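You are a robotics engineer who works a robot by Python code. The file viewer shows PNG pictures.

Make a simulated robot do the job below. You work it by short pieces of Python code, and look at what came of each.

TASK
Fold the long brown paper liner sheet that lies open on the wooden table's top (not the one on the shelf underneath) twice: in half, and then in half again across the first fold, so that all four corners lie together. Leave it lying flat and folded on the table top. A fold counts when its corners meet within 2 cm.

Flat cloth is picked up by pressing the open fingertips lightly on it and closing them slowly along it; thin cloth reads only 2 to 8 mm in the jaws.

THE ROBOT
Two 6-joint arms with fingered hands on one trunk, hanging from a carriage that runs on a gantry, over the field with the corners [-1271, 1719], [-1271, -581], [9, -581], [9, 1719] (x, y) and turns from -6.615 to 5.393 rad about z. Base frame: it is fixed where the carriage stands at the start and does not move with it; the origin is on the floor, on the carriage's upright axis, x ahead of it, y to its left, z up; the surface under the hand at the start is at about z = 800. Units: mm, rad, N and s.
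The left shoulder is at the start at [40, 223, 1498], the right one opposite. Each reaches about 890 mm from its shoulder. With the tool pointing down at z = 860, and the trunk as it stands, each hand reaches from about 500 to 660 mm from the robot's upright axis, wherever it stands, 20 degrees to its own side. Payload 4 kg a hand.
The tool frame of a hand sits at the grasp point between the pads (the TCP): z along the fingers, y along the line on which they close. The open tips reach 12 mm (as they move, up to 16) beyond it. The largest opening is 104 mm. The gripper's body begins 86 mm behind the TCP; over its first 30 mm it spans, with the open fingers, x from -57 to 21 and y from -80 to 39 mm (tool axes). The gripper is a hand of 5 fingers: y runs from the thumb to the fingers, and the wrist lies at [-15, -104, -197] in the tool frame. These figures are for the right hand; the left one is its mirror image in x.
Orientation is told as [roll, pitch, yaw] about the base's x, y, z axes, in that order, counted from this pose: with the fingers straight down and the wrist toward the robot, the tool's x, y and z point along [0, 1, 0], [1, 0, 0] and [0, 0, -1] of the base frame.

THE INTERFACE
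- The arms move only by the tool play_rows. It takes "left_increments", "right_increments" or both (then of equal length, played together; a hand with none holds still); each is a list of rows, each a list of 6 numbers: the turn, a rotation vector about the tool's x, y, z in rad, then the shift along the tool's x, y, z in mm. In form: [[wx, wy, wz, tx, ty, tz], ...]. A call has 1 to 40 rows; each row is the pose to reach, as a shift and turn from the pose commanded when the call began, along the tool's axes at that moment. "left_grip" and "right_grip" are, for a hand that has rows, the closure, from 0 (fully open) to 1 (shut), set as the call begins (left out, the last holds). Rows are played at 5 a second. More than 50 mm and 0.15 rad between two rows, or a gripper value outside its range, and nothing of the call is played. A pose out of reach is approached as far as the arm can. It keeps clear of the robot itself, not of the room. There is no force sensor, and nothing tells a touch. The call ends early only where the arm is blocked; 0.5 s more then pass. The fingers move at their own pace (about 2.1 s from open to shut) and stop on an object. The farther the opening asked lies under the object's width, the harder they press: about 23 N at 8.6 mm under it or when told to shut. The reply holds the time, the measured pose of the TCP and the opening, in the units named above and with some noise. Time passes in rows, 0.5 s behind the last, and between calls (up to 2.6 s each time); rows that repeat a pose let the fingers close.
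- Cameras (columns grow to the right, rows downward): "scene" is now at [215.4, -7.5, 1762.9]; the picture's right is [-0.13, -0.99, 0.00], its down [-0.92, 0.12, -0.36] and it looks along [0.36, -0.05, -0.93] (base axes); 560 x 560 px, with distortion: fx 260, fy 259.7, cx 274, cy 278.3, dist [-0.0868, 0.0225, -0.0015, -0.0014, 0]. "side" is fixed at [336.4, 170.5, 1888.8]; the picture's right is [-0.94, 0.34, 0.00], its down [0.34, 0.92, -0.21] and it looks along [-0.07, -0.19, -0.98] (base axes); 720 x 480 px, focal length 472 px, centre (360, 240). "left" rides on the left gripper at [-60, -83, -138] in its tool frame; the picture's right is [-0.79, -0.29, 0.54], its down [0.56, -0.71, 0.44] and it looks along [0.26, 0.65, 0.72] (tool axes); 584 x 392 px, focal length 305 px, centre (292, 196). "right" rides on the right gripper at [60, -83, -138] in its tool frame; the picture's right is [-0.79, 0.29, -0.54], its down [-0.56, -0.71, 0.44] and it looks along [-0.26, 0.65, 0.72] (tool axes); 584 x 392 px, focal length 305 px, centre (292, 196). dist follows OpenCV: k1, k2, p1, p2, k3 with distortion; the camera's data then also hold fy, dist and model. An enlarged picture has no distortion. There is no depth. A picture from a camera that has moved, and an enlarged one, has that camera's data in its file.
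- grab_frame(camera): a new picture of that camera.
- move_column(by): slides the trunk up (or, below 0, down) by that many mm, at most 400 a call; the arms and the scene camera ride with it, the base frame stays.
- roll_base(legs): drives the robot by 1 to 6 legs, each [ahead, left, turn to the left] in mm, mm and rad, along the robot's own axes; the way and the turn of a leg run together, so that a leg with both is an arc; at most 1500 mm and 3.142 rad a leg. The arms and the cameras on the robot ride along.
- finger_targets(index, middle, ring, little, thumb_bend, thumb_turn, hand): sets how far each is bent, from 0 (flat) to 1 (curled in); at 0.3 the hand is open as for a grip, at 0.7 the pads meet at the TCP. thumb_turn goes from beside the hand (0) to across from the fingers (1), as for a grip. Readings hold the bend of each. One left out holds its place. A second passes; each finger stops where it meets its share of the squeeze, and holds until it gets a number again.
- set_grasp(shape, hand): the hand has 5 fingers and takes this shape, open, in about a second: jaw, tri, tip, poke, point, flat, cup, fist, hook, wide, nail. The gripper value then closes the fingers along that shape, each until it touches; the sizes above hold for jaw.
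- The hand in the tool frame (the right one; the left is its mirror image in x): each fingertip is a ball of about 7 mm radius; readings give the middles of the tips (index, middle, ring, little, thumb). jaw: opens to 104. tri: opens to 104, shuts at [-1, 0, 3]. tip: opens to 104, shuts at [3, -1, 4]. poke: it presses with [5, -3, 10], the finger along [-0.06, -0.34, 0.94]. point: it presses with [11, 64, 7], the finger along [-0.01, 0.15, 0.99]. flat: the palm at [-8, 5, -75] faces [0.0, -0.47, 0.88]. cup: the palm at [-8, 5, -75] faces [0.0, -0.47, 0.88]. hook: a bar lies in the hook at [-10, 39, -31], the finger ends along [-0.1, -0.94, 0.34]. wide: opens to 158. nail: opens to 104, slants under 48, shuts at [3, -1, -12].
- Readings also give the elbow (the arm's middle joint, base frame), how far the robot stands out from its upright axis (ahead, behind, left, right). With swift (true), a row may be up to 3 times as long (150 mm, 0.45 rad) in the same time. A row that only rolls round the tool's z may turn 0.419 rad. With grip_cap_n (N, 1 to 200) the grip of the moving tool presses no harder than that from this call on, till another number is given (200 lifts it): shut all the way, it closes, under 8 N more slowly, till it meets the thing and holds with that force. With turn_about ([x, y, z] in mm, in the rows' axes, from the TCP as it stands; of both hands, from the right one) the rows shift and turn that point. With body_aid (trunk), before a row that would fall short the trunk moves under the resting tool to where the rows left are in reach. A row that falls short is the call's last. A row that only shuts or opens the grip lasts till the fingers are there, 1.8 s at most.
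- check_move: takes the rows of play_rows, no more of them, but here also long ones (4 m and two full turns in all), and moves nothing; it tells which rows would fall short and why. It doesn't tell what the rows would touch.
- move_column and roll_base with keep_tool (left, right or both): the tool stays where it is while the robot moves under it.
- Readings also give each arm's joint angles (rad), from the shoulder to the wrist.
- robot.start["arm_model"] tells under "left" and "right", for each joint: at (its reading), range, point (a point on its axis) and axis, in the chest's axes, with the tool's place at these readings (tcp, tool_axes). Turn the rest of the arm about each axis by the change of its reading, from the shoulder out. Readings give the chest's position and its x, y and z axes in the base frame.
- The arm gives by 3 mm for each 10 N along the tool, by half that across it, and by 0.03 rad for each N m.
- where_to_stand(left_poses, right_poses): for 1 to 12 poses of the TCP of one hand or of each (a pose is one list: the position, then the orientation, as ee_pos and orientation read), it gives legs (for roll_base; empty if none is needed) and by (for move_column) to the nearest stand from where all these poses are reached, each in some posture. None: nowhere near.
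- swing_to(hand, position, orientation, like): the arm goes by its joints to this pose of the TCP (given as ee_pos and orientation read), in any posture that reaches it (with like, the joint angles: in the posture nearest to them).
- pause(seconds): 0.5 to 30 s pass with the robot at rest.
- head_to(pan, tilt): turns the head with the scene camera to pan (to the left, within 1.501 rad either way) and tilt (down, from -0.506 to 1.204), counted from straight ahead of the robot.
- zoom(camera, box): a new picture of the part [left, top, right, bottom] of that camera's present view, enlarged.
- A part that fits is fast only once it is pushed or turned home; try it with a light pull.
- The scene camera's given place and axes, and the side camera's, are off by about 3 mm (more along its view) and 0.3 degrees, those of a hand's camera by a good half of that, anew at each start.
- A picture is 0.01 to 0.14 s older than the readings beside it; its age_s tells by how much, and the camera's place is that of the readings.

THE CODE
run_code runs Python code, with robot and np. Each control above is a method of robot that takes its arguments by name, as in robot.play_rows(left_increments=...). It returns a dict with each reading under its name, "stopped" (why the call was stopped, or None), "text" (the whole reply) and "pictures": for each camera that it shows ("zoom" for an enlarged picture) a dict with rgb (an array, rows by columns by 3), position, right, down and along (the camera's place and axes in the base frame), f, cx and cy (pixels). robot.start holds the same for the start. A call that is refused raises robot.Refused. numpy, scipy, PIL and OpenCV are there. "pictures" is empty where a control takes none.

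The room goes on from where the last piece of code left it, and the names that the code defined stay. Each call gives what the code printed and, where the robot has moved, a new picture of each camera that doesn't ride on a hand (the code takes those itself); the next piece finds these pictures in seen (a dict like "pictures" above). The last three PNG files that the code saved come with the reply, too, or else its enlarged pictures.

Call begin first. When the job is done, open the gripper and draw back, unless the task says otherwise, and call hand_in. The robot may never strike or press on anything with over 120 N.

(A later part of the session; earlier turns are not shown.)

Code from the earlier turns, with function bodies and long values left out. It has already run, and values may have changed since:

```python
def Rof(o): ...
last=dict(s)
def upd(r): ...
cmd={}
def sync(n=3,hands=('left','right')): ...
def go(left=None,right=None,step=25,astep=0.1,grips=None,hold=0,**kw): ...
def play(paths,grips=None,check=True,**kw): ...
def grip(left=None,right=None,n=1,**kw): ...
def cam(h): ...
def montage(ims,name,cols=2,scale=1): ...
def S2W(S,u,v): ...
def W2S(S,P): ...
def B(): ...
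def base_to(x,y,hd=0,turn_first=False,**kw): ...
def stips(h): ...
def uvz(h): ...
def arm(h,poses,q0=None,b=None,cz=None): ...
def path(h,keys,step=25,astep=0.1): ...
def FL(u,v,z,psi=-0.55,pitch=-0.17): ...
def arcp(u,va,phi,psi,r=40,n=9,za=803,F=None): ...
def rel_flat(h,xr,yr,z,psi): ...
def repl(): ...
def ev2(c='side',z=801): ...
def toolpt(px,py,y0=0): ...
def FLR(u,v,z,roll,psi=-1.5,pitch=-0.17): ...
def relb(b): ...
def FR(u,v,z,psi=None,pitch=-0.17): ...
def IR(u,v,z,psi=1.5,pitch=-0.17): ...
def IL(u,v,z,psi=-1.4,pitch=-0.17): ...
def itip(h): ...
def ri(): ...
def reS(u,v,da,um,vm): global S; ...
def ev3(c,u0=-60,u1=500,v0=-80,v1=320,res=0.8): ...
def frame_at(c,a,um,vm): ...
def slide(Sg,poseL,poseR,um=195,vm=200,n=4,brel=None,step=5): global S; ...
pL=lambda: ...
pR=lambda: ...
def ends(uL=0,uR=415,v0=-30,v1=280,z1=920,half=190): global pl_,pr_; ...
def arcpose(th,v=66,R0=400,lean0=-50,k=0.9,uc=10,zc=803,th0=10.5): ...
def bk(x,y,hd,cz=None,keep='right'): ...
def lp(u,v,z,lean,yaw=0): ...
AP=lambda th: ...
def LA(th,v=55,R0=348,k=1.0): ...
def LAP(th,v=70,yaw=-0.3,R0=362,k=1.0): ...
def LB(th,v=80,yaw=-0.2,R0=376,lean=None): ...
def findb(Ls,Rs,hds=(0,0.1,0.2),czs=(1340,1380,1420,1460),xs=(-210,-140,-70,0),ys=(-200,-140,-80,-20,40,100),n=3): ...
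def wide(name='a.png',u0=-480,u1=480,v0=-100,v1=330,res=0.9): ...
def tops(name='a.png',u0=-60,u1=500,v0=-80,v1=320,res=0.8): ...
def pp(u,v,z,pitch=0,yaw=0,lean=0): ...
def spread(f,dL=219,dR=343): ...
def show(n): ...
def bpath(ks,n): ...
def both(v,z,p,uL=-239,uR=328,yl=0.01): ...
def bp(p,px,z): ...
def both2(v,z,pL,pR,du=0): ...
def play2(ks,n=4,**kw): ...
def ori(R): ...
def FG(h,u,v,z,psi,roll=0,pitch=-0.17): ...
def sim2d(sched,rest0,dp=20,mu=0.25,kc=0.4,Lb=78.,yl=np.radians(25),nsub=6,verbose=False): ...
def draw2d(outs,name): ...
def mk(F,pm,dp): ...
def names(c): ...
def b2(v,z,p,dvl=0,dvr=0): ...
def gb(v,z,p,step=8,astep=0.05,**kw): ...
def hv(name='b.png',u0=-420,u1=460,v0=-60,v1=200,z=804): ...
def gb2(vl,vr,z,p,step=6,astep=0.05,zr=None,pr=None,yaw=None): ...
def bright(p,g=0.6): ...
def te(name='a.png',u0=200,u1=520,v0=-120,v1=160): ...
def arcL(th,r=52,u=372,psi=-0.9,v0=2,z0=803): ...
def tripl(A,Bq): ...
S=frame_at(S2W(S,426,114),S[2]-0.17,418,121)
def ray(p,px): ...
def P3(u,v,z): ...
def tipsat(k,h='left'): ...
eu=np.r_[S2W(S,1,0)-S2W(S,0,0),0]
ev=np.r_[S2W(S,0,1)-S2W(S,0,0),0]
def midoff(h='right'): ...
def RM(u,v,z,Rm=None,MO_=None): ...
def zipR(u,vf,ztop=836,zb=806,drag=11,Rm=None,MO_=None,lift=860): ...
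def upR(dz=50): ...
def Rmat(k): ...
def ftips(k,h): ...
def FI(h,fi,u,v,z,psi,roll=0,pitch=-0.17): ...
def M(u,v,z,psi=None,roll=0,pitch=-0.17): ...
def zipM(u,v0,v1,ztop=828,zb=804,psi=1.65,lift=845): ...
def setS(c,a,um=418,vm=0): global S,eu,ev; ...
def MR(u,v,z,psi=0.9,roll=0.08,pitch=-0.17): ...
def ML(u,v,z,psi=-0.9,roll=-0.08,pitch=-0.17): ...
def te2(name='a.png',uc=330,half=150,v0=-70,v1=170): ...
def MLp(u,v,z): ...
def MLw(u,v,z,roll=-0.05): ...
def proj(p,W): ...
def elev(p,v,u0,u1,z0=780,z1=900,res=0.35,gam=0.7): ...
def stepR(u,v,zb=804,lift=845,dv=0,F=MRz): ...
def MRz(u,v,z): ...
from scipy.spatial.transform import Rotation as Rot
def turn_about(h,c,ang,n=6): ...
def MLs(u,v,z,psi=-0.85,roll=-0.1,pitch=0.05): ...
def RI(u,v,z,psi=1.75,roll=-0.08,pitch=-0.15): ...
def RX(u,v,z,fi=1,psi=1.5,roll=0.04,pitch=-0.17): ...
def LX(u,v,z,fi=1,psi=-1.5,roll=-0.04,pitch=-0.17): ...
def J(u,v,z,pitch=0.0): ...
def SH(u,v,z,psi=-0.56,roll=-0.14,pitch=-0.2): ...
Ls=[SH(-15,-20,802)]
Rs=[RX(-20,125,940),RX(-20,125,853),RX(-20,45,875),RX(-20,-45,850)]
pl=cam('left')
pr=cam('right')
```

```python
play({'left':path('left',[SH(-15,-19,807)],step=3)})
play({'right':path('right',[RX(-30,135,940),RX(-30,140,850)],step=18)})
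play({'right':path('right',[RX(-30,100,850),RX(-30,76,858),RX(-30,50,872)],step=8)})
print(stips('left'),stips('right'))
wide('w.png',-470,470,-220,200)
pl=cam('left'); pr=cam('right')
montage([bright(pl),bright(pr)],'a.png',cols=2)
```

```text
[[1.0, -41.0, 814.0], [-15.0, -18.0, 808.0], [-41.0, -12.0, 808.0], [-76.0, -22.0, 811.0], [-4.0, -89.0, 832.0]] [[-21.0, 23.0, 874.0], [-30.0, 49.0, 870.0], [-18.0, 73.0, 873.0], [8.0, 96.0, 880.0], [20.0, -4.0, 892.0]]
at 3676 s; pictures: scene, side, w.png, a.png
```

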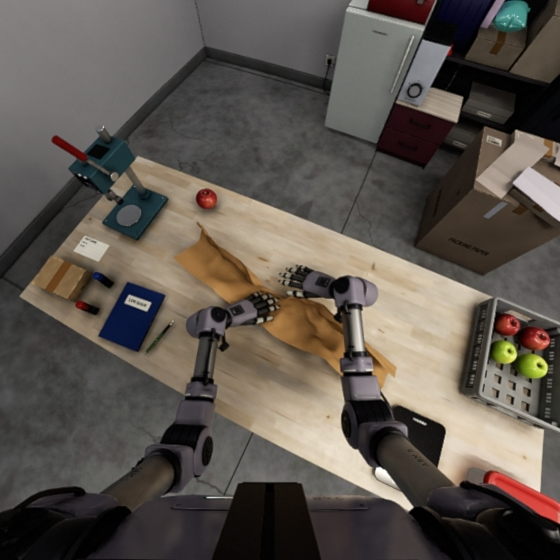

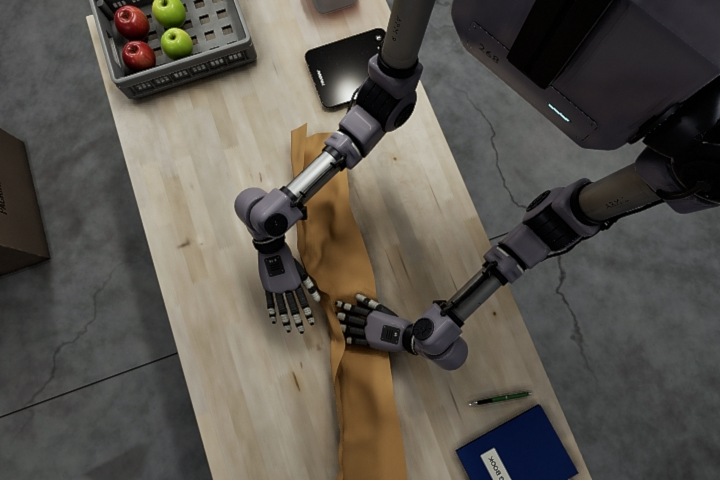

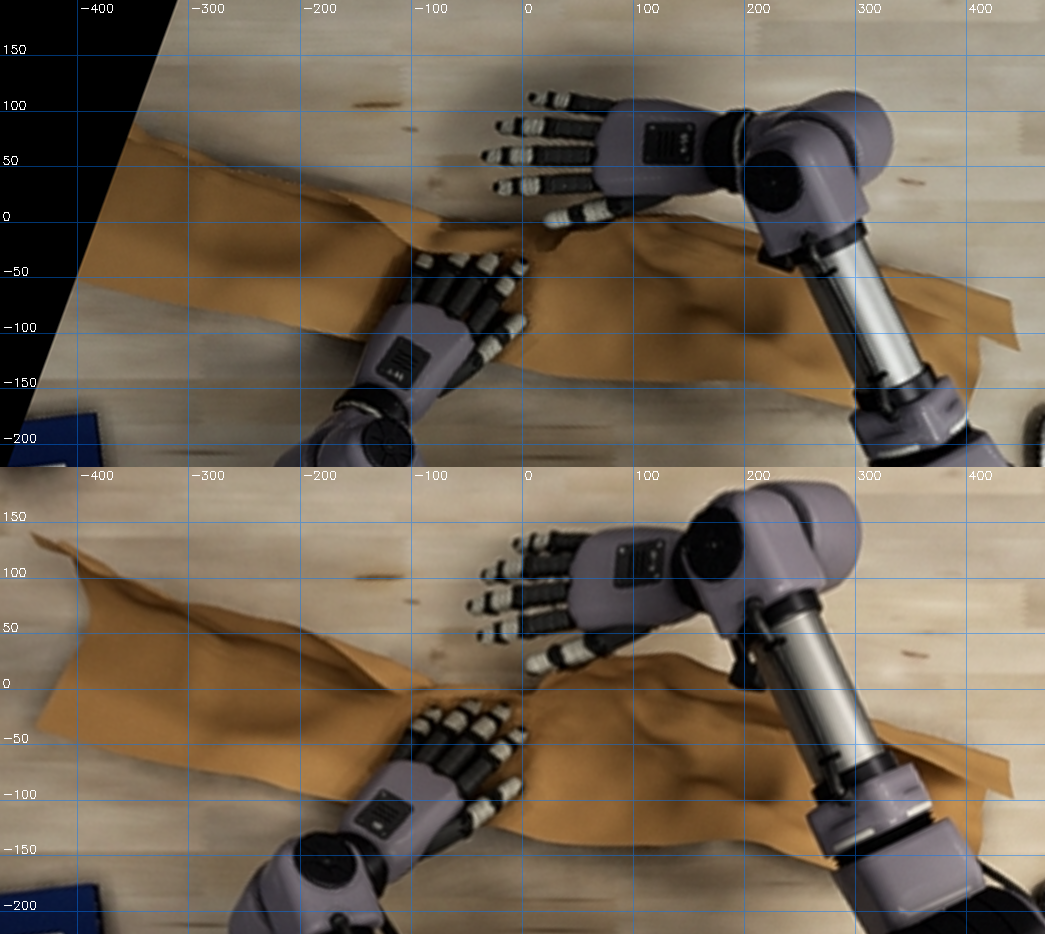

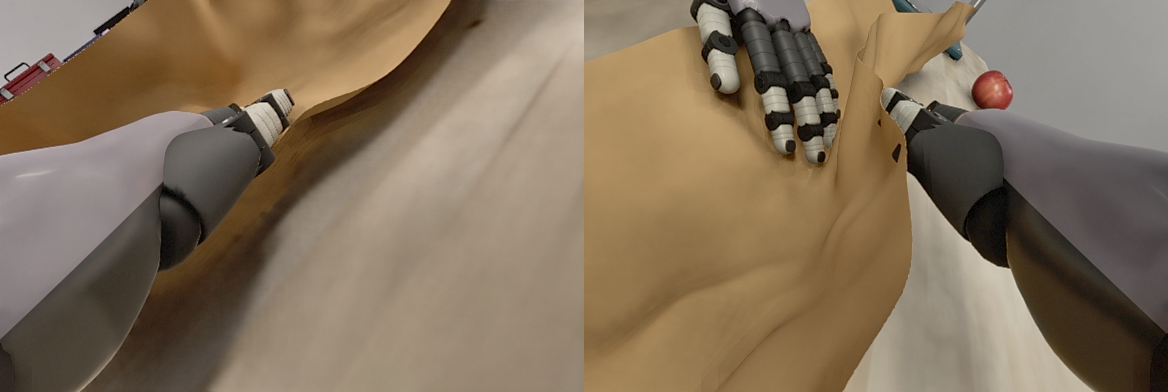

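```python
play({'right':path('right',[RX(-30,80,862),RX(-30,130,865),RX(20,130,980)],step=14)})
play({'left':path('left',[SH(-15,-22,825),SH(-60,-80,900),SH(-120,-120,990)],step=14)})
wide('w.png',-470,470,-220,200)
```

```text
at 3685 s; pictures: scene, side, w.png
```

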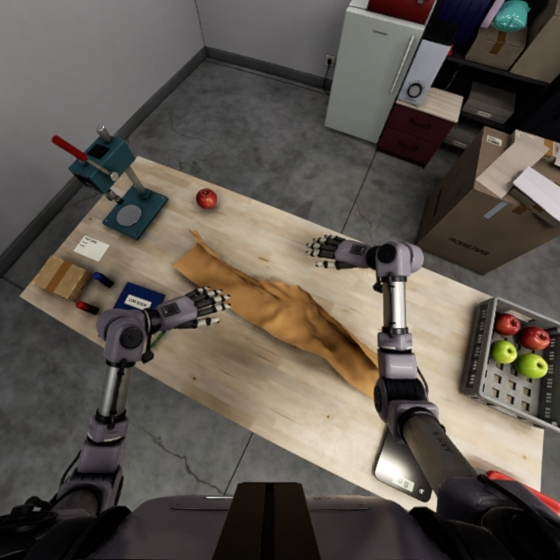

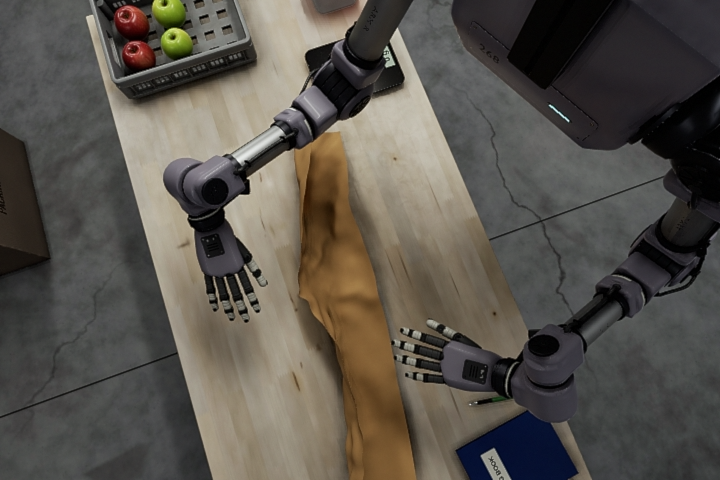

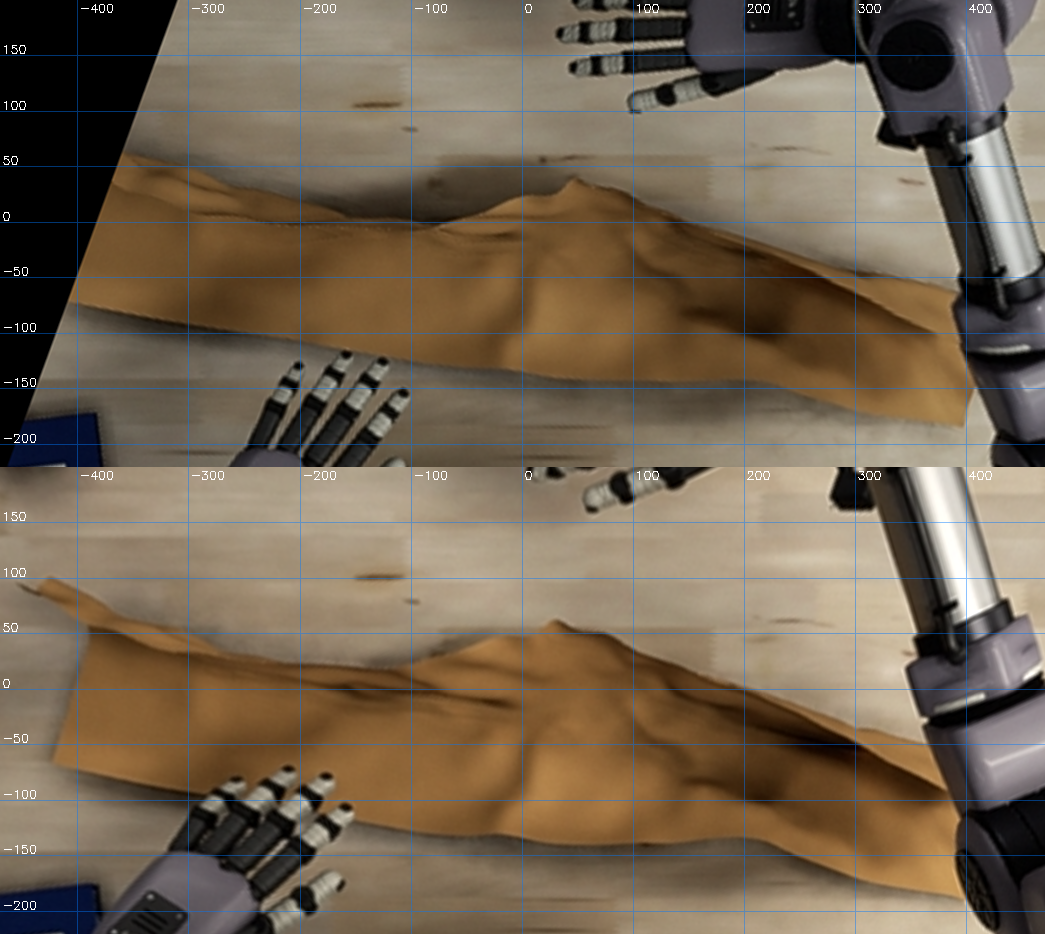

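```python
c=S2W(S,0,-4); print(c)
setS(c,-0.13,0,0); print(S,eu,ev)
UL,UR=-225,205
def arcp(u,phi,r=86,vc=0,th=None):
    if th is None: th=float(np.clip((np.pi/2-phi)*0.9,0,0.8))
    return pp(u,vc-r*np.cos(phi),803+r*np.sin(phi),th)
Ls=[pp(UL,-20,960,0.1),arcp(UL,1.4),arcp(UL,1.0),arcp(UL,0.6),pp(UL,-95,818,0.1)]
Rs=[pp(UR,0,960,0.1),arcp(UR,1.5),arcp(UR,1.0),arcp(UR,0.6),pp(UR,-95,818,0.1)]
findb(Ls,Rs,hds=(-0.13,),czs=(1380,1420,1460,1500),xs=(-140,-90,-50,-10),ys=(80,110,140,170),n=6)
```

```text
[391.  75.]
[391.    75.    -0.13] [-0.13  -0.992  0.   ] [ 0.992 -0.13   0.   ]
(-0.06, -0.13, 1460, -140, 140, [0.0, 0.21, 0.28, -0.12, 0.74, 1116.64, -0.82], [0.0, 0.21, 0.22, -0.18, 0.73, 1119.61, -0.81])
(-0.06, -0.13, 1500, -90, 140, [0.0, 0.26, 0.26, -0.14, 0.84, 1156.96, -0.68], [0.0, 0.26, 0.22, -0.18, 0.84, 1158.47, -0.67])
(-0.06, -0.13, 1500, -50, 140, [0.0, 0.32, 0.23, -0.18, 1.06, 1157.38, -0.66], [0.0, 0.32, 0.22, -0.18, 1.06, 1157.96, -0.66])
(-0.08, -0.13, 1420, -140, 140, [0.0, 0.3, 0.27, -0.13, 0.96, 1076.73, -0.95], [0.0, 0.3, 0.2, -0.2, 0.96, 1080.5, -0.94])
(-0.08, -0.13, 1460, -140, 170, [0.0, 0.2, 0.2, -0.2, 0.7, 1119.87, -0.81], [0.0, 0.2, 0.3, -0.11, 0.71, 1116.79, -0.82])
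(-0.08, -0.13, 1460, -90, 140, [0.0, 0.34, 0.24, -0.16, 1.06, 1117.57, -0.81], [0.0, 0.34, 0.21, -0.2, 1.06, 1119.41, -0.81])
at 3685 s; pictures: none, as the robot has not moved
```

```python
UL,UR=-235,215
def arcp(u,phi,r=86,vc=0,th=None,ln=0.1):
    if th is None: th=float(np.clip((np.pi/2-phi)*0.9,0,0.8))
    return pp(u,vc-r*np.cos(phi),803+r*np.sin(phi),th,0,ln*np.sign(u))
Ls=[pp(UL,-20,960,0.1,0,-0.1),arcp(UL,1.4),arcp(UL,1.0),arcp(UL,0.6),pp(UL,-95,818,0.1,0,-0.1)]
Rs=[pp(UR,0,960,0.1,0,0.1),arcp(UR,1.5),arcp(UR,1.0),arcp(UR,0.6),pp(UR,-95,818,0.1,0,0.1)]
findb(Ls,Rs,hds=(-0.13,),czs=(1380,1420,1460,1500),xs=(-170,-140,-110,-80),ys=(130,145,160),n=6)
print(tipsat(Ls[-1],'left'),tipsat(Rs[-1],'right'))
```

```text
(0.04, -0.13, 1380, -170, 160, [0.0, 0.28, 0.32, -0.08, 0.95, 1037.56, -1.09], [0.0, 0.28, 0.33, -0.07, 0.95, 1037.38, -1.09])
(0.04, -0.13, 1420, -170, 160, [0.0, 0.21, 0.32, -0.08, 0.74, 1077.81, -0.96], [0.0, 0.2, 0.34, -0.06, 0.74, 1077.68, -0.96])
(0.04, -0.13, 1500, -110, 145, [0.0, 0.2, 0.34, -0.06, 0.71, 1154.93, -0.71], [0.0, 0.2, 0.32, -0.08, 0.71, 1155.43, -0.7])
(0.04, -0.13, 1500, -80, 145, [0.0, 0.28, 0.33, -0.07, 0.92, 1155.75, -0.7], [0.0, 0.28, 0.32, -0.08, 0.92, 1155.94, -0.7])
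(0.03, -0.13, 1460, -140, 145, [0.0, 0.21, 0.35, -0.05, 0.76, 1115.32, -0.84], [0.0, 0.21, 0.31, -0.09, 0.76, 1116.28, -0.83])
(0.03, -0.13, 1460, -140, 160, [0.0, 0.21, 0.31, -0.09, 0.74, 1116.1, -0.84], [0.0, 0.2, 0.35, -0.05, 0.74, 1115.6, -0.84])
[[-229.0, -88.0, 814.0], [-245.0, -89.0, 812.0], [-261.0, -87.0, 815.0], [-281.0, -85.0, 825.0], [-235.0, -103.0, 816.0]] [[209.0, -88.0, 814.0], [225.0, -89.0, 812.0], [241.0, -87.0, 815.0], [261.0, -85.0, 825.0], [215.0, -103.0, 816.0]]
at 3685 s; pictures: none, as the robot has not moved
```

```python
r=robot.move_column(by=60); upd(r); sync()
print(uvz('left'),uvz('right'))
# bring the hands to neutral, body-relative poses first
bx,by,bh=B()
def bodyp(a,l,z,pitch=0.1,lean=0):
    bx,by,bh=B(); Rb=Rot.from_euler('z',bh).as_matrix()
    return (np.array([bx,by,0])+Rb@np.array([a,l,z]),Rb@Rof([0,pitch,0])@Rot.from_rotvec([0,lean,0]).as_matrix())
kl=bodyp(470,230,1010,0.1,-0.1); kr=bodyp(470,-230,1010,0.1,0.1)
print(arm('left',[kl]).round(2),arm('right',[kr]).round(2))
go(left=kl,right=kr,step=25,astep=0.1)
for h in ('left','right'): upd(robot.set_grasp(shape='jaw',hand=h))
base_to(-110,148,-0.13)
sync(); print(B(),last['chest position'],uvz('left'),uvz('right'))
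wide('w.png',-470,470,-220,200)
```

```text
[-131.4 -226.6 1009.8] [ 105.2  130.5 1001.2]
[[ 0.    0.41  0.32  0.05 -0.08  0.    1.91  0.01 -1.42  0.02]] [[ 0.    0.41  0.32  0.05 -0.08  0.    1.91  0.01 -1.42  0.02]]
[-114.7, 143.4, -0.118] [-111.5, 146.4, 1470.7] [-239.3  -38.5 1011.9] [ 220.6  -33.8 1009.1]
at 3702 s; pictures: scene, side, w.png
```

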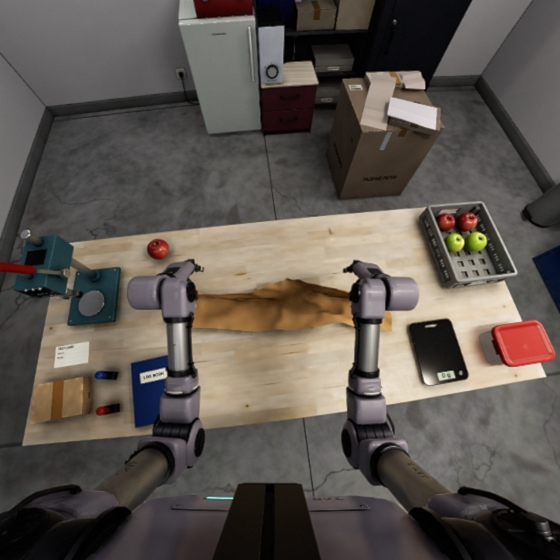

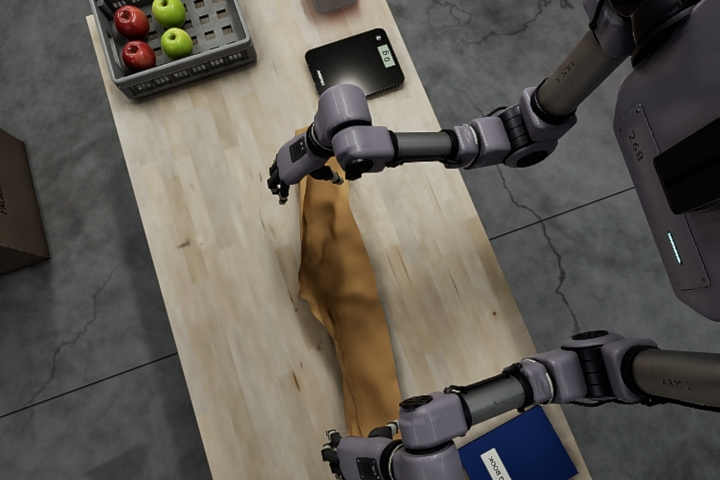

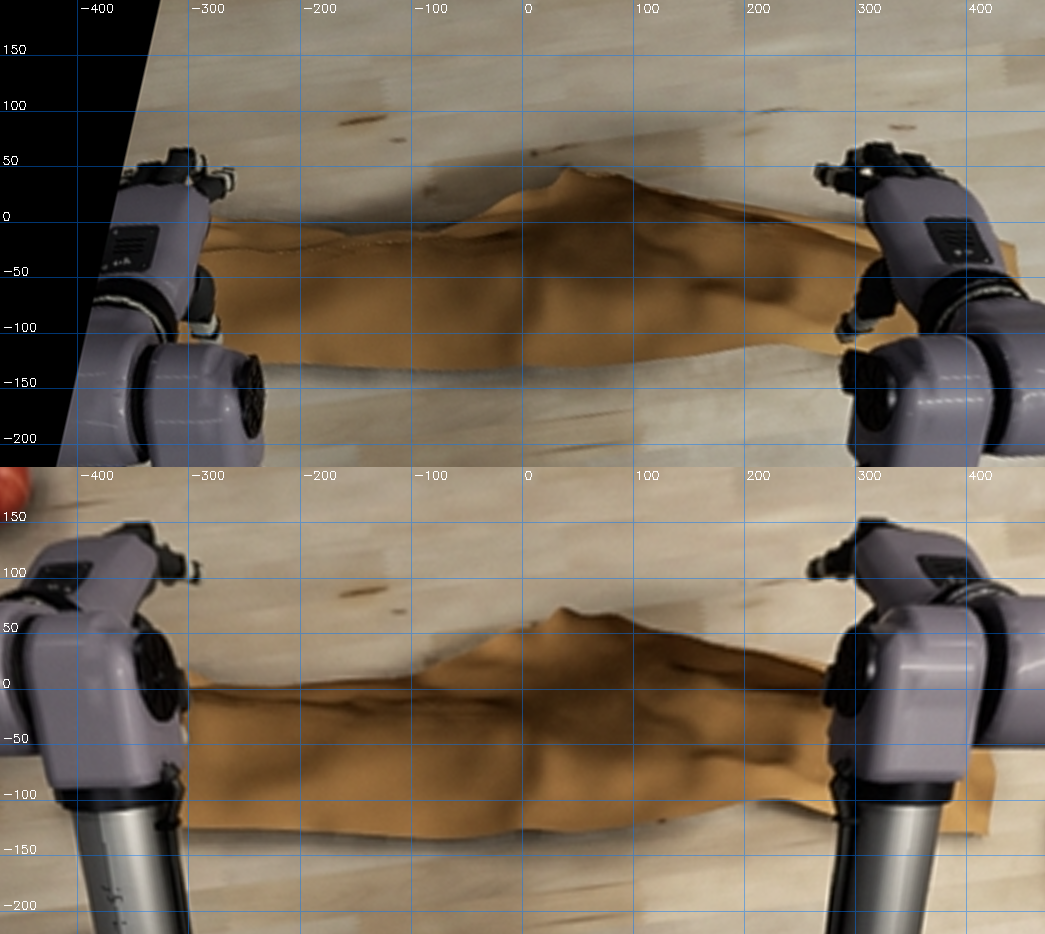

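```python
kl=pp(UL,-26,945,0.2,0,-0.1); kr=pp(UR,-2,945,0.05,0,0.1)
go(left=kl,right=kr,step=15,grips={'left':0.3,'right':0.3})
kl=pp(UL,-20,880,0.2,0,-0.1); kr=pp(UR,0,882,0.05,0,0.1)
go(left=kl,right=kr,step=10,hold=1)
pl=cam('left'); pr=cam('right')
montage([bright(pl),bright(pr)],'a.png',cols=2)
print(stips('left'),stips('right'))
```

```text
[[-226.0, 20.0, 869.0], [-246.0, 20.0, 866.0], [-265.0, 20.0, 867.0], [-288.0, 19.0, 878.0], [-236.0, -67.0, 886.0]] [[205.0, 43.0, 876.0], [224.0, 42.0, 875.0], [245.0, 43.0, 876.0], [267.0, 44.0, 887.0], [215.0, -45.0, 881.0]]
at 3708 s; pictures: scene, side, a.png
```

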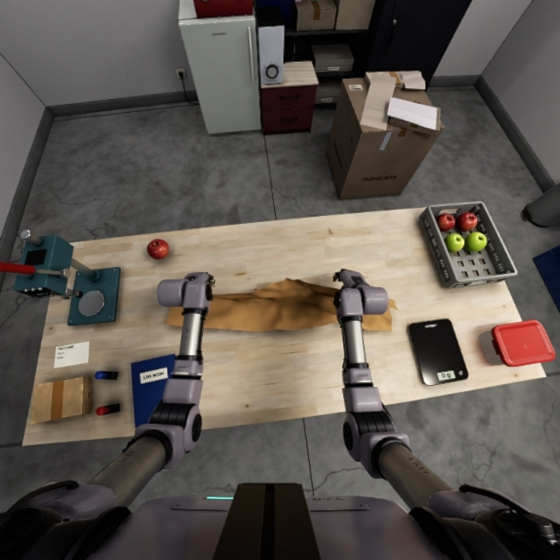

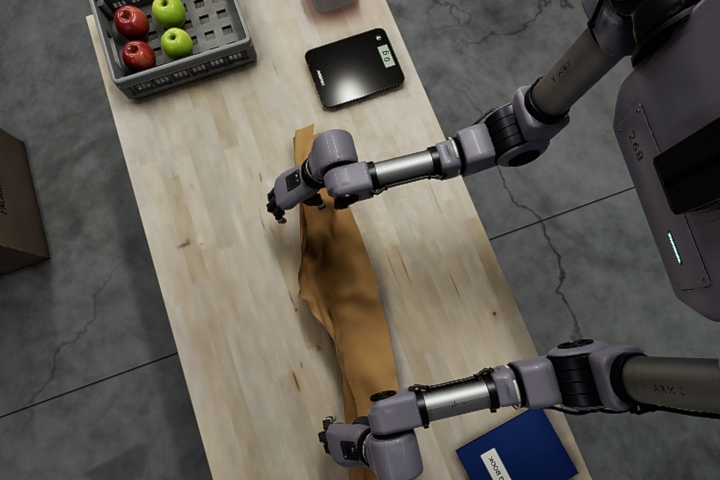

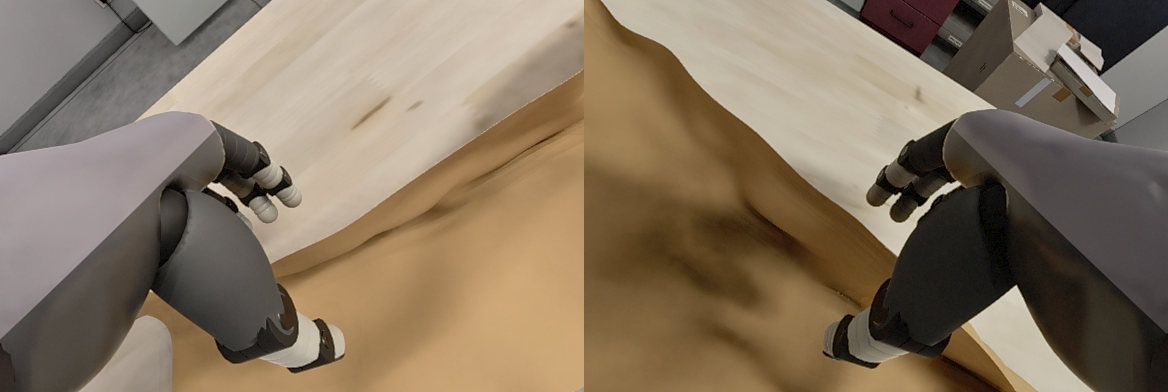

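```python
def ray(p,px,py):
    d=np.array(p['along'])+np.array(p['right'])*(px-p['cx'])/p['f']+np.array(p['down'])*(py-p['cy'])/p['f']
    return np.array(p['position'],float),d
def hitv(p,px,py,v):
    o,d=ray(p,px,py); o2=np.r_[W2S(S,o),o[2]]; d2=np.array([d@eu,d@ev,d[2]]); t=(v-o2[1])/d2[1]; return (o2+t*d2).round(0)
def hitz(p,px,py,z):
    o,d=ray(p,px,py); o2=np.r_[W2S(S,o),o[2]]; d2=np.array([d@eu,d@ev,d[2]]); t=(z-o2[2])/d2[2]; return (o2+t*d2).round(0)
for v in (-35,-30,-25): print(hitv(pl,300,250,v),hitv(pl,400,187,v))
for v in (-8,-3,2): print(hitv(pr,300,248,v),hitv(pr,200,150,v))
def arcp(u,phi,r=86,vc=0,th=None,ln=0.1):
    if th is None: th=float(np.clip((np.pi/2-phi)*0.9,0,0.75))
    return pp(u,vc-r*np.cos(phi),803+r*np.sin(phi),-th,0,ln*np.sign(u))
Ls=[arcp(UL,1.4),arcp(UL,1.0),arcp(UL,0.6),pp(UL,-95,818,-0.1,0,-0.1)]
Rs=[arcp(UR,1.5),arcp(UR,1.0),arcp(UR,0.6),pp(UR,-95,818,-0.1,0,0.1)]
print(arm('left',Ls).round(2)); print(arm('right',Rs).round(2))
findb(Ls,Rs,hds=(-0.118,),czs=(1380,1420,1470),xs=(-260,-220,-170,-115),ys=(143,155,167),n=6)
```

```text
[-219.  -35.  929.] [-176.  -35.  935.]
[-223.  -30.  915.] [-174.  -30.  922.]
[-226.  -25.  902.] [-173.  -25.  909.]
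[208.  -8. 914.] [151.  -8. 939.]
[211.  -3. 906.] [150.  -3. 932.]
[214.   2. 897.] [149.   2. 925.]
[[ 0.    0.36  0.34 -0.03 -0.06  0.    1.52  0.08 -0.7  -0.05]
 [ 0.    0.13  0.37 -0.22 -0.04  0.    1.54  0.47 -0.18 -0.45]
 [ 0.    0.22 -0.08 -0.21  0.21  0.    1.21  2.94 -0.42 -2.69]
 [ 0.    0.17 -0.83 -0.17  0.22  0.    1.32  3.69  0.43 -3.42]]
[[ 0.    0.4   0.33  0.02 -0.07  0.    1.5   0.02 -0.81  0.01]
 [ 0.    0.12  0.34 -0.23 -0.06  0.    1.54  0.37 -0.16 -0.37]
 [ 0.15  0.01  0.48 -0.31  0.08  0.    1.65  1.57 -0.04 -1.44]
 [ 0.    0.29  0.33 -0.19 -0.07  0.    1.47  0.06 -0.53 -0.04]]
(-0.07, -0.118, 1380, -220, 143, [0.0, 0.08, 0.38, -0.02, 1.45, 1034.68, -0.12], [0.0, 0.08, 0.29, -0.11, 1.4, 1035.23, -0.09])
(-0.07, -0.118, 1380, -220, 155, [0.0, 0.08, 0.35, -0.05, 1.45, 1034.59, -0.12], [0.0, 0.08, 0.32, -0.08, 1.39, 1034.76, -0.09])
(-0.07, -0.118, 1380, -220, 167, [0.0, 0.08, 0.32, -0.08, 1.44, 1034.63, -0.11], [0.0, 0.08, 0.35, -0.05, 1.39, 1034.61, -0.09])
(-0.07, -0.118, 1380, -170, 143, [0.0, 0.08, 0.36, -0.04, 1.64, 1034.86, -0.11], [0.0, 0.08, 0.29, -0.11, 1.6, 1036.61, -0.09])
(-0.07, -0.118, 1380, -170, 155, [0.0, 0.08, 0.32, -0.08, 1.64, 1035.56, -0.11], [0.0, 0.08, 0.33, -0.07, 1.6, 1035.51, -0.09])
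(-0.08, -0.118, 1380, -260, 143, [0.0, 0.07, 0.39, -0.01, 1.27, 1037.4, -0.12], [0.0, 0.07, 0.29, -0.11, 1.2, 1036.97, -0.08])
at 3708 s; pictures: none, as the robot has not moved
```

```python
def arcp(u,phi,r=86,vc=0,th=None,ln=0.12):
    if th is None: th=float(np.clip((np.pi/2-phi)*0.8,0,0.52))
    return pp(u,vc-r*np.cos(phi),803+r*np.sin(phi),-th,0,ln*np.sign(u))
Ls=[arcp(UL,1.4),arcp(UL,0.9),arcp(UL,0.6),pp(UL,-95,818,-0.15,0,-0.12)]
Rs=[arcp(UR,1.5),arcp(UR,0.9),arcp(UR,0.6),pp(UR,-95,818,-0.15,0,0.12)]
findb(Ls,Rs,hds=(-0.118,),czs=(1300,1340,1380,1420),xs=(-300,-260,-220,-170,-115),ys=(150,160,170),n=8)
```

```text
(0.07, -0.118, 1340, -300, 170, [0.0, 0.25, 0.35, -0.05, 1.16, 1007.57, -0.43], [0.0, 0.24, 0.35, -0.05, 1.09, 1006.04, -0.42])
(0.06, -0.118, 1300, -300, 170, [0.0, 0.31, 0.35, -0.05, 1.27, 967.18, -0.55], [0.0, 0.31, 0.35, -0.06, 1.2, 965.71, -0.54])
(0.06, -0.118, 1380, -220, 160, [0.0, 0.23, 0.35, -0.06, 1.44, 1035.36, -0.36], [0.0, 0.22, 0.34, -0.06, 1.39, 1035.27, -0.34])
(0.05, -0.118, 1300, -220, 160, [0.0, 0.36, 0.33, -0.07, 1.64, 955.5, -0.59], [0.0, 0.36, 0.33, -0.07, 1.59, 955.54, -0.58])
(0.05, -0.118, 1340, -300, 160, [0.0, 0.25, 0.37, -0.03, 1.17, 1006.97, -0.44], [0.0, 0.24, 0.33, -0.07, 1.09, 1006.23, -0.42])
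(0.05, -0.118, 1340, -260, 160, [0.0, 0.28, 0.36, -0.04, 1.37, 998.61, -0.46], [0.0, 0.27, 0.33, -0.07, 1.31, 998.39, -0.45])
(0.05, -0.118, 1340, -260, 170, [0.0, 0.27, 0.33, -0.07, 1.37, 999.27, -0.46], [0.0, 0.27, 0.36, -0.04, 1.31, 998.03, -0.45])
(0.05, -0.118, 1340, -220, 160, [0.0, 0.3, 0.34, -0.06, 1.55, 995.32, -0.47], [0.0, 0.29, 0.34, -0.07, 1.5, 995.32, -0.46])
at 3708 s; pictures: none, as the robot has not moved
```

```python
bk(-230,160,-0.118,1360,keep='both')
kl=pp(UL,-22,882,-0.15,0,-0.12); kr=pp(UR,-2,876,-0.0,0,0.12)
go(left=kl,right=kr,step=10,astep=0.08,hold=1)
print(last['chest position'],stips('left'),stips('right'))
grip(left=0.7,right=0.7,n=3,grip_cap_n=8)
grip(left=1,right=1,n=8,grip_cap_n=8)
print({k:last[k] for k in last if 'open' in k or 'width' in k})
pl=cam('left'); pr=cam('right')
montage([bright(pl),bright(pr)],'a.png',cols=2)
wide('w.png',-470,470,-220,200)
```

```text
col None 1360.9 [-237.3  -20.8  879.6] [212.3   0.7 882.4]
[-222.8, 160.6, -0.116] None [212.3   0.7 882.4] [-237.3  -20.8  879.6]
[-226.6, 162.5, 1360.9] [[-224.0, 21.0, 887.0], [-244.0, 22.0, 884.0], [-263.0, 22.0, 885.0], [-286.0, 17.0, 895.0], [-233.0, -66.0, 873.0]] [[207.0, 43.0, 871.0], [226.0, 42.0, 870.0], [246.0, 43.0, 870.0], [269.0, 42.0, 881.0], [216.0, -45.0, 871.0]]
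{'left_gripper_width': 0.2, 'right_gripper_width': 0.1}
at 3723 s; pictures: scene, side, a.png, w.png
```

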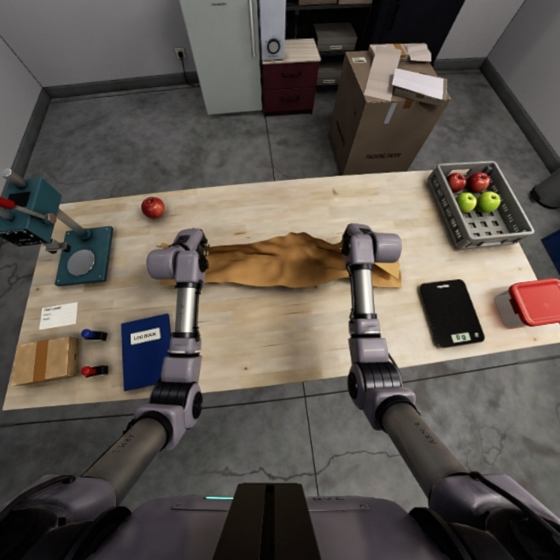

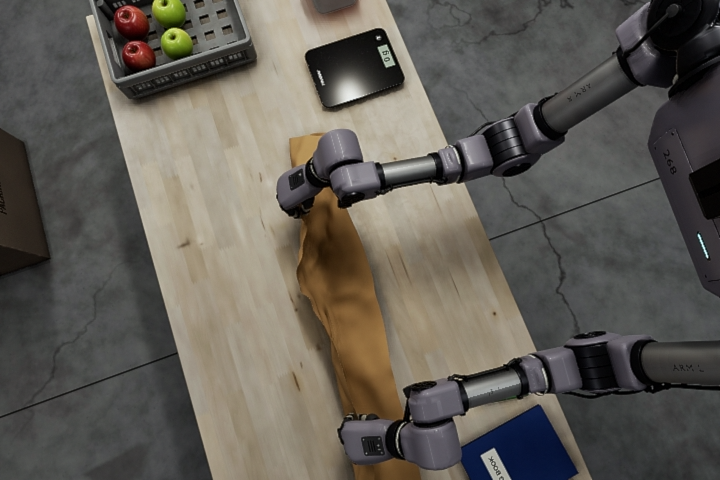

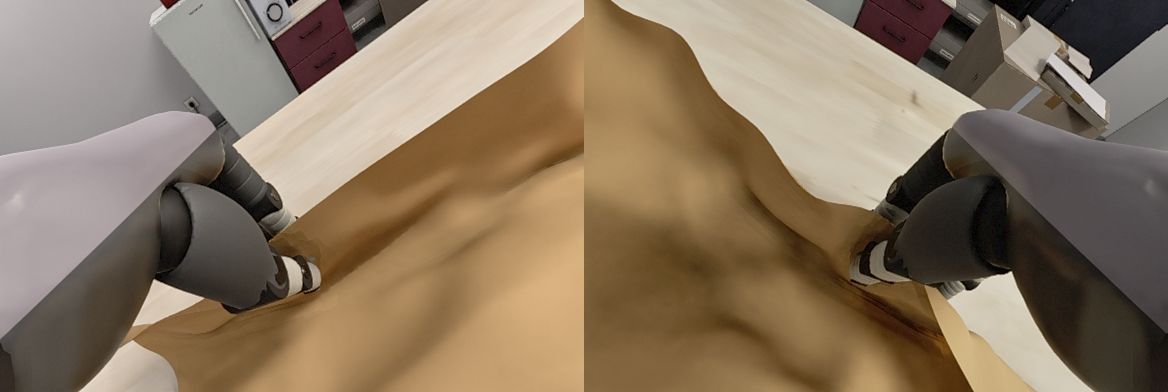

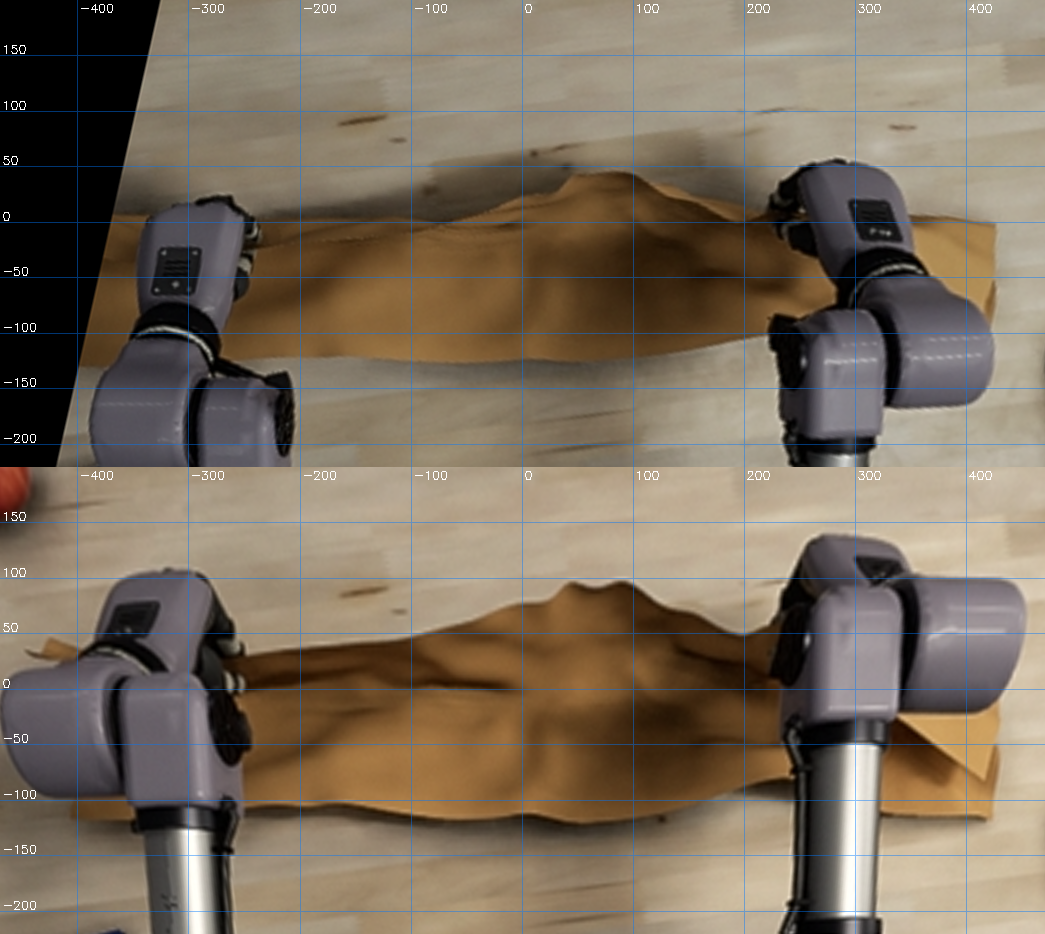

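```python
def both(phiL,phiR,du=0,rL=80,rR=74,vc=0,step=8,th=None):
    return go(left=arcp(UL-du,phiL,rL,vc,th),right=arcp(UR+du,phiR,rR,vc,th),step=step,astep=0.05,hold=1)
both(1.25,1.45,du=3)
both(1.05,1.1,du=6)
print(last['left_ee_pos'],cmd['left'][0].round(1),last['right_ee_pos'],cmd['right'][0].round(1))
pl=cam('left'); pr=cam('right')
montage([bright(pl),bright(pr)],'a.png',cols=2)
wide('w.png',-470,470,-220,200)
```

```text
[382.9, 317.9, 872.4] [382.8 319.1 872.4] [330.9, -139.0, 869.6] [ 329.1 -139.8  868.9]
at 3727 s; pictures: scene, side, a.png, w.png
```

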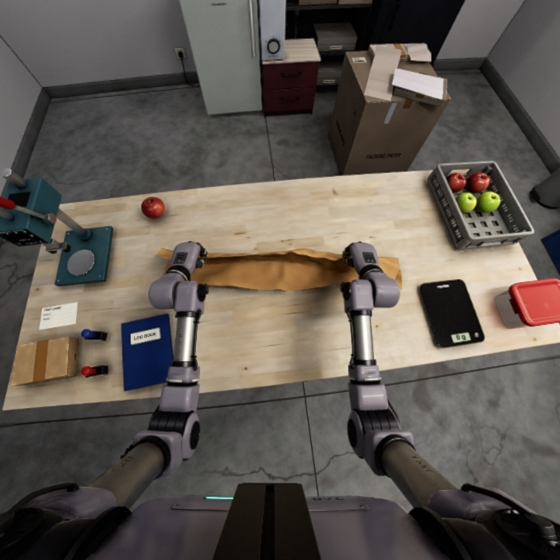

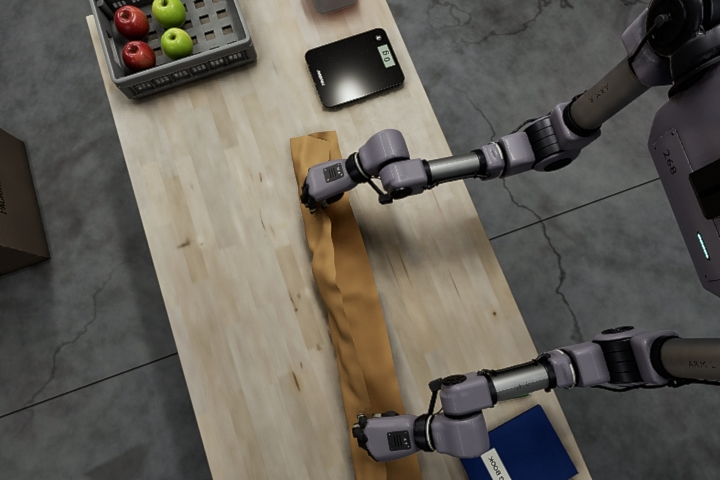

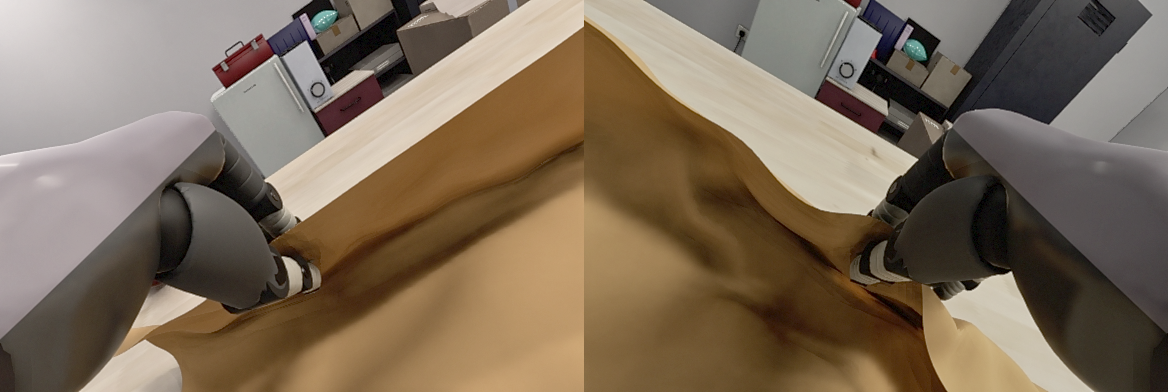

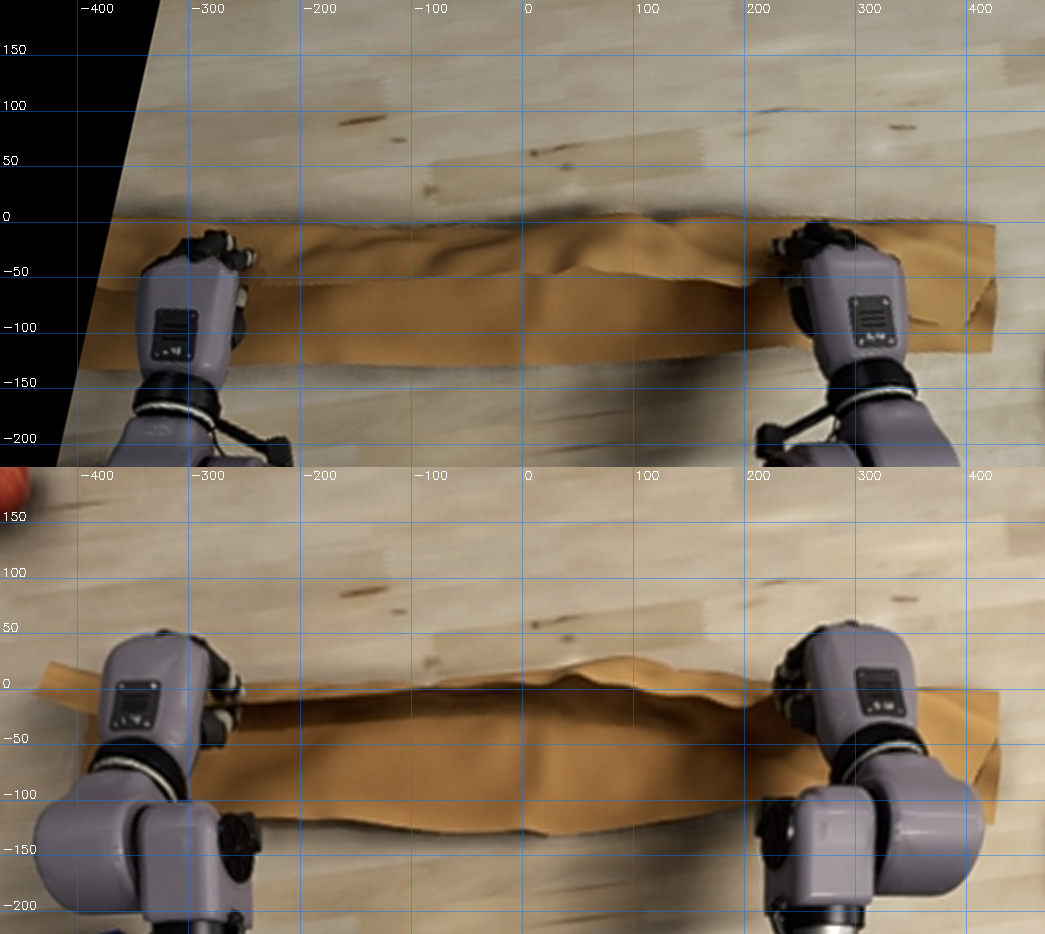

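```python
both(0.8,0.85,du=7,rL=82,rR=78)
both(0.55,0.58,du=7,rL=86,rR=84)
print(last['left_ee_pos'],cmd['left'][0].round(1),last['right_ee_pos'],cmd['right'][0].round(1),uvz('left'),uvz('right'))
pl=cam('left'); pr=cam('right')
montage([bright(pl),bright(pr)],'a.png',cols=2)
wide('w.png',-470,470,-220,120)
```

```text
[349.8, 323.8, 849.0] [349.7 324.5 848. ] [294.3, -135.4, 847.6] [ 292.6 -136.   849. ] [-242.   -73.3  848. ] [222.  -70.3 849. ]
at 3729 s; pictures: scene, side, a.png, w.png
```

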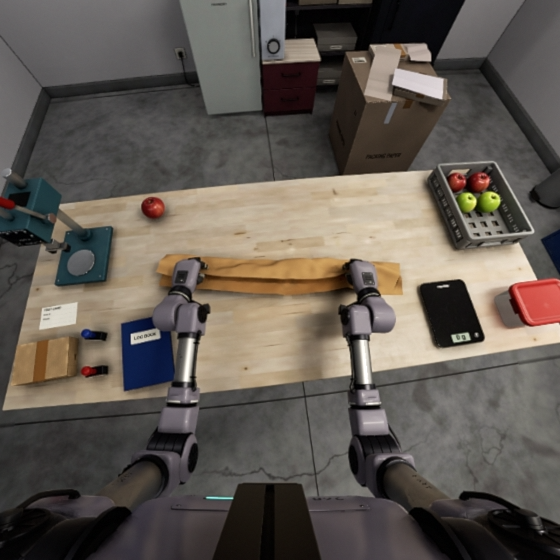

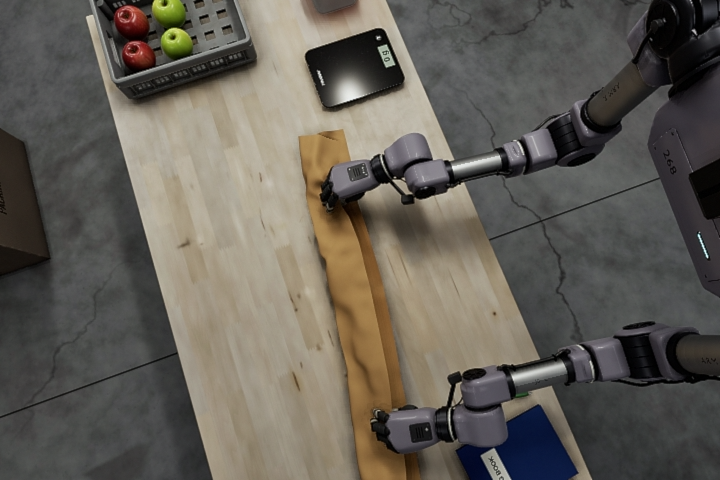

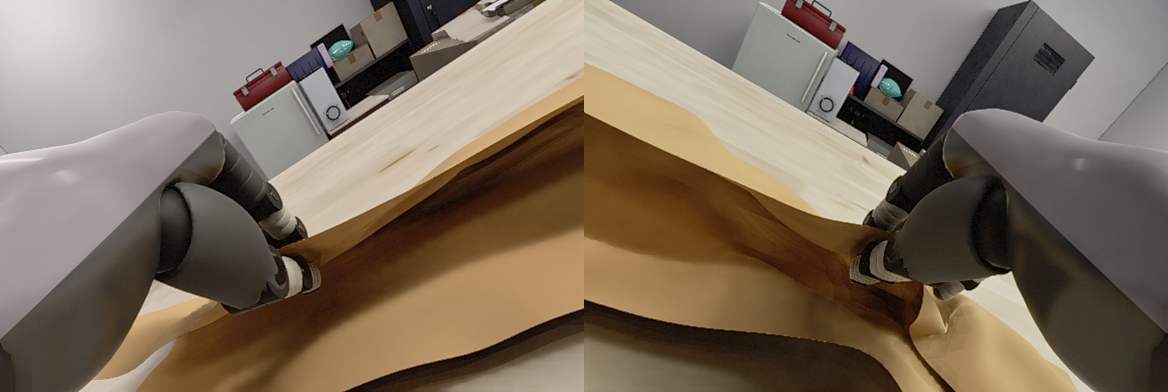

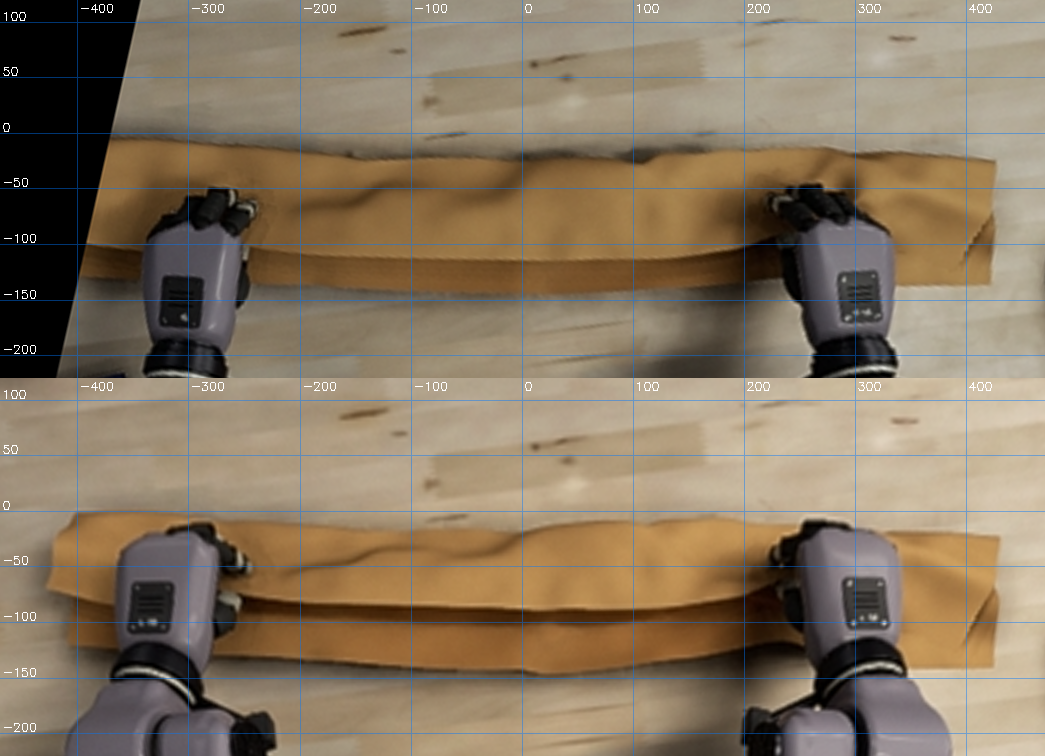

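```python
print([k for k in last.keys()])
upd(robot.finger_targets(thumb_bend=0.45,hand='right')); upd(robot.finger_targets(thumb_bend=0.45,hand='left'))
print(stips('left'),stips('right'))
pl=cam('left'); pr=cam('right')
montage([bright(pl),bright(pr)],'a.png',cols=2)
wide('w.png',-470,470,-220,120)
```

```text
['stopped', 'text', 'clock', 'left_ee_pos', 'left_orientation', 'left_gripper_width', 'left_shape', 'left_bend', 'left_fingertips', 'left_joint angles', 'left_elbow', 'right_ee_pos', 'right_orientation', 'right_gripper_width', 'right_shape', 'right_bend', 'right_fingertips', 'right_joint angles', 'right_elbow', 'trunk travel left (down, up)', 'robot x, y, heading', 'stands out', 'chest position', 'chest axes', 'head pan, tilt', 'pictures', 'arm_model', "left joints allow a turn about the tool's z of", 'left hand out of reach, approached as far as the arm can', "right joints allow a turn about the tool's z of", 'cut short', 'right hand out of reach, approached as far as the arm can']
[[-237.0, -79.0, 846.0], [-252.0, -74.0, 843.0], [-268.0, -70.0, 844.0], [-287.0, -75.0, 853.0], [-247.0, -98.0, 828.0]] [[216.0, -70.0, 844.0], [231.0, -70.0, 843.0], [247.0, -68.0, 844.0], [266.0, -71.0, 853.0], [227.0, -87.0, 830.0]]
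at 3733 s; pictures: scene, side, a.png, w.png
```

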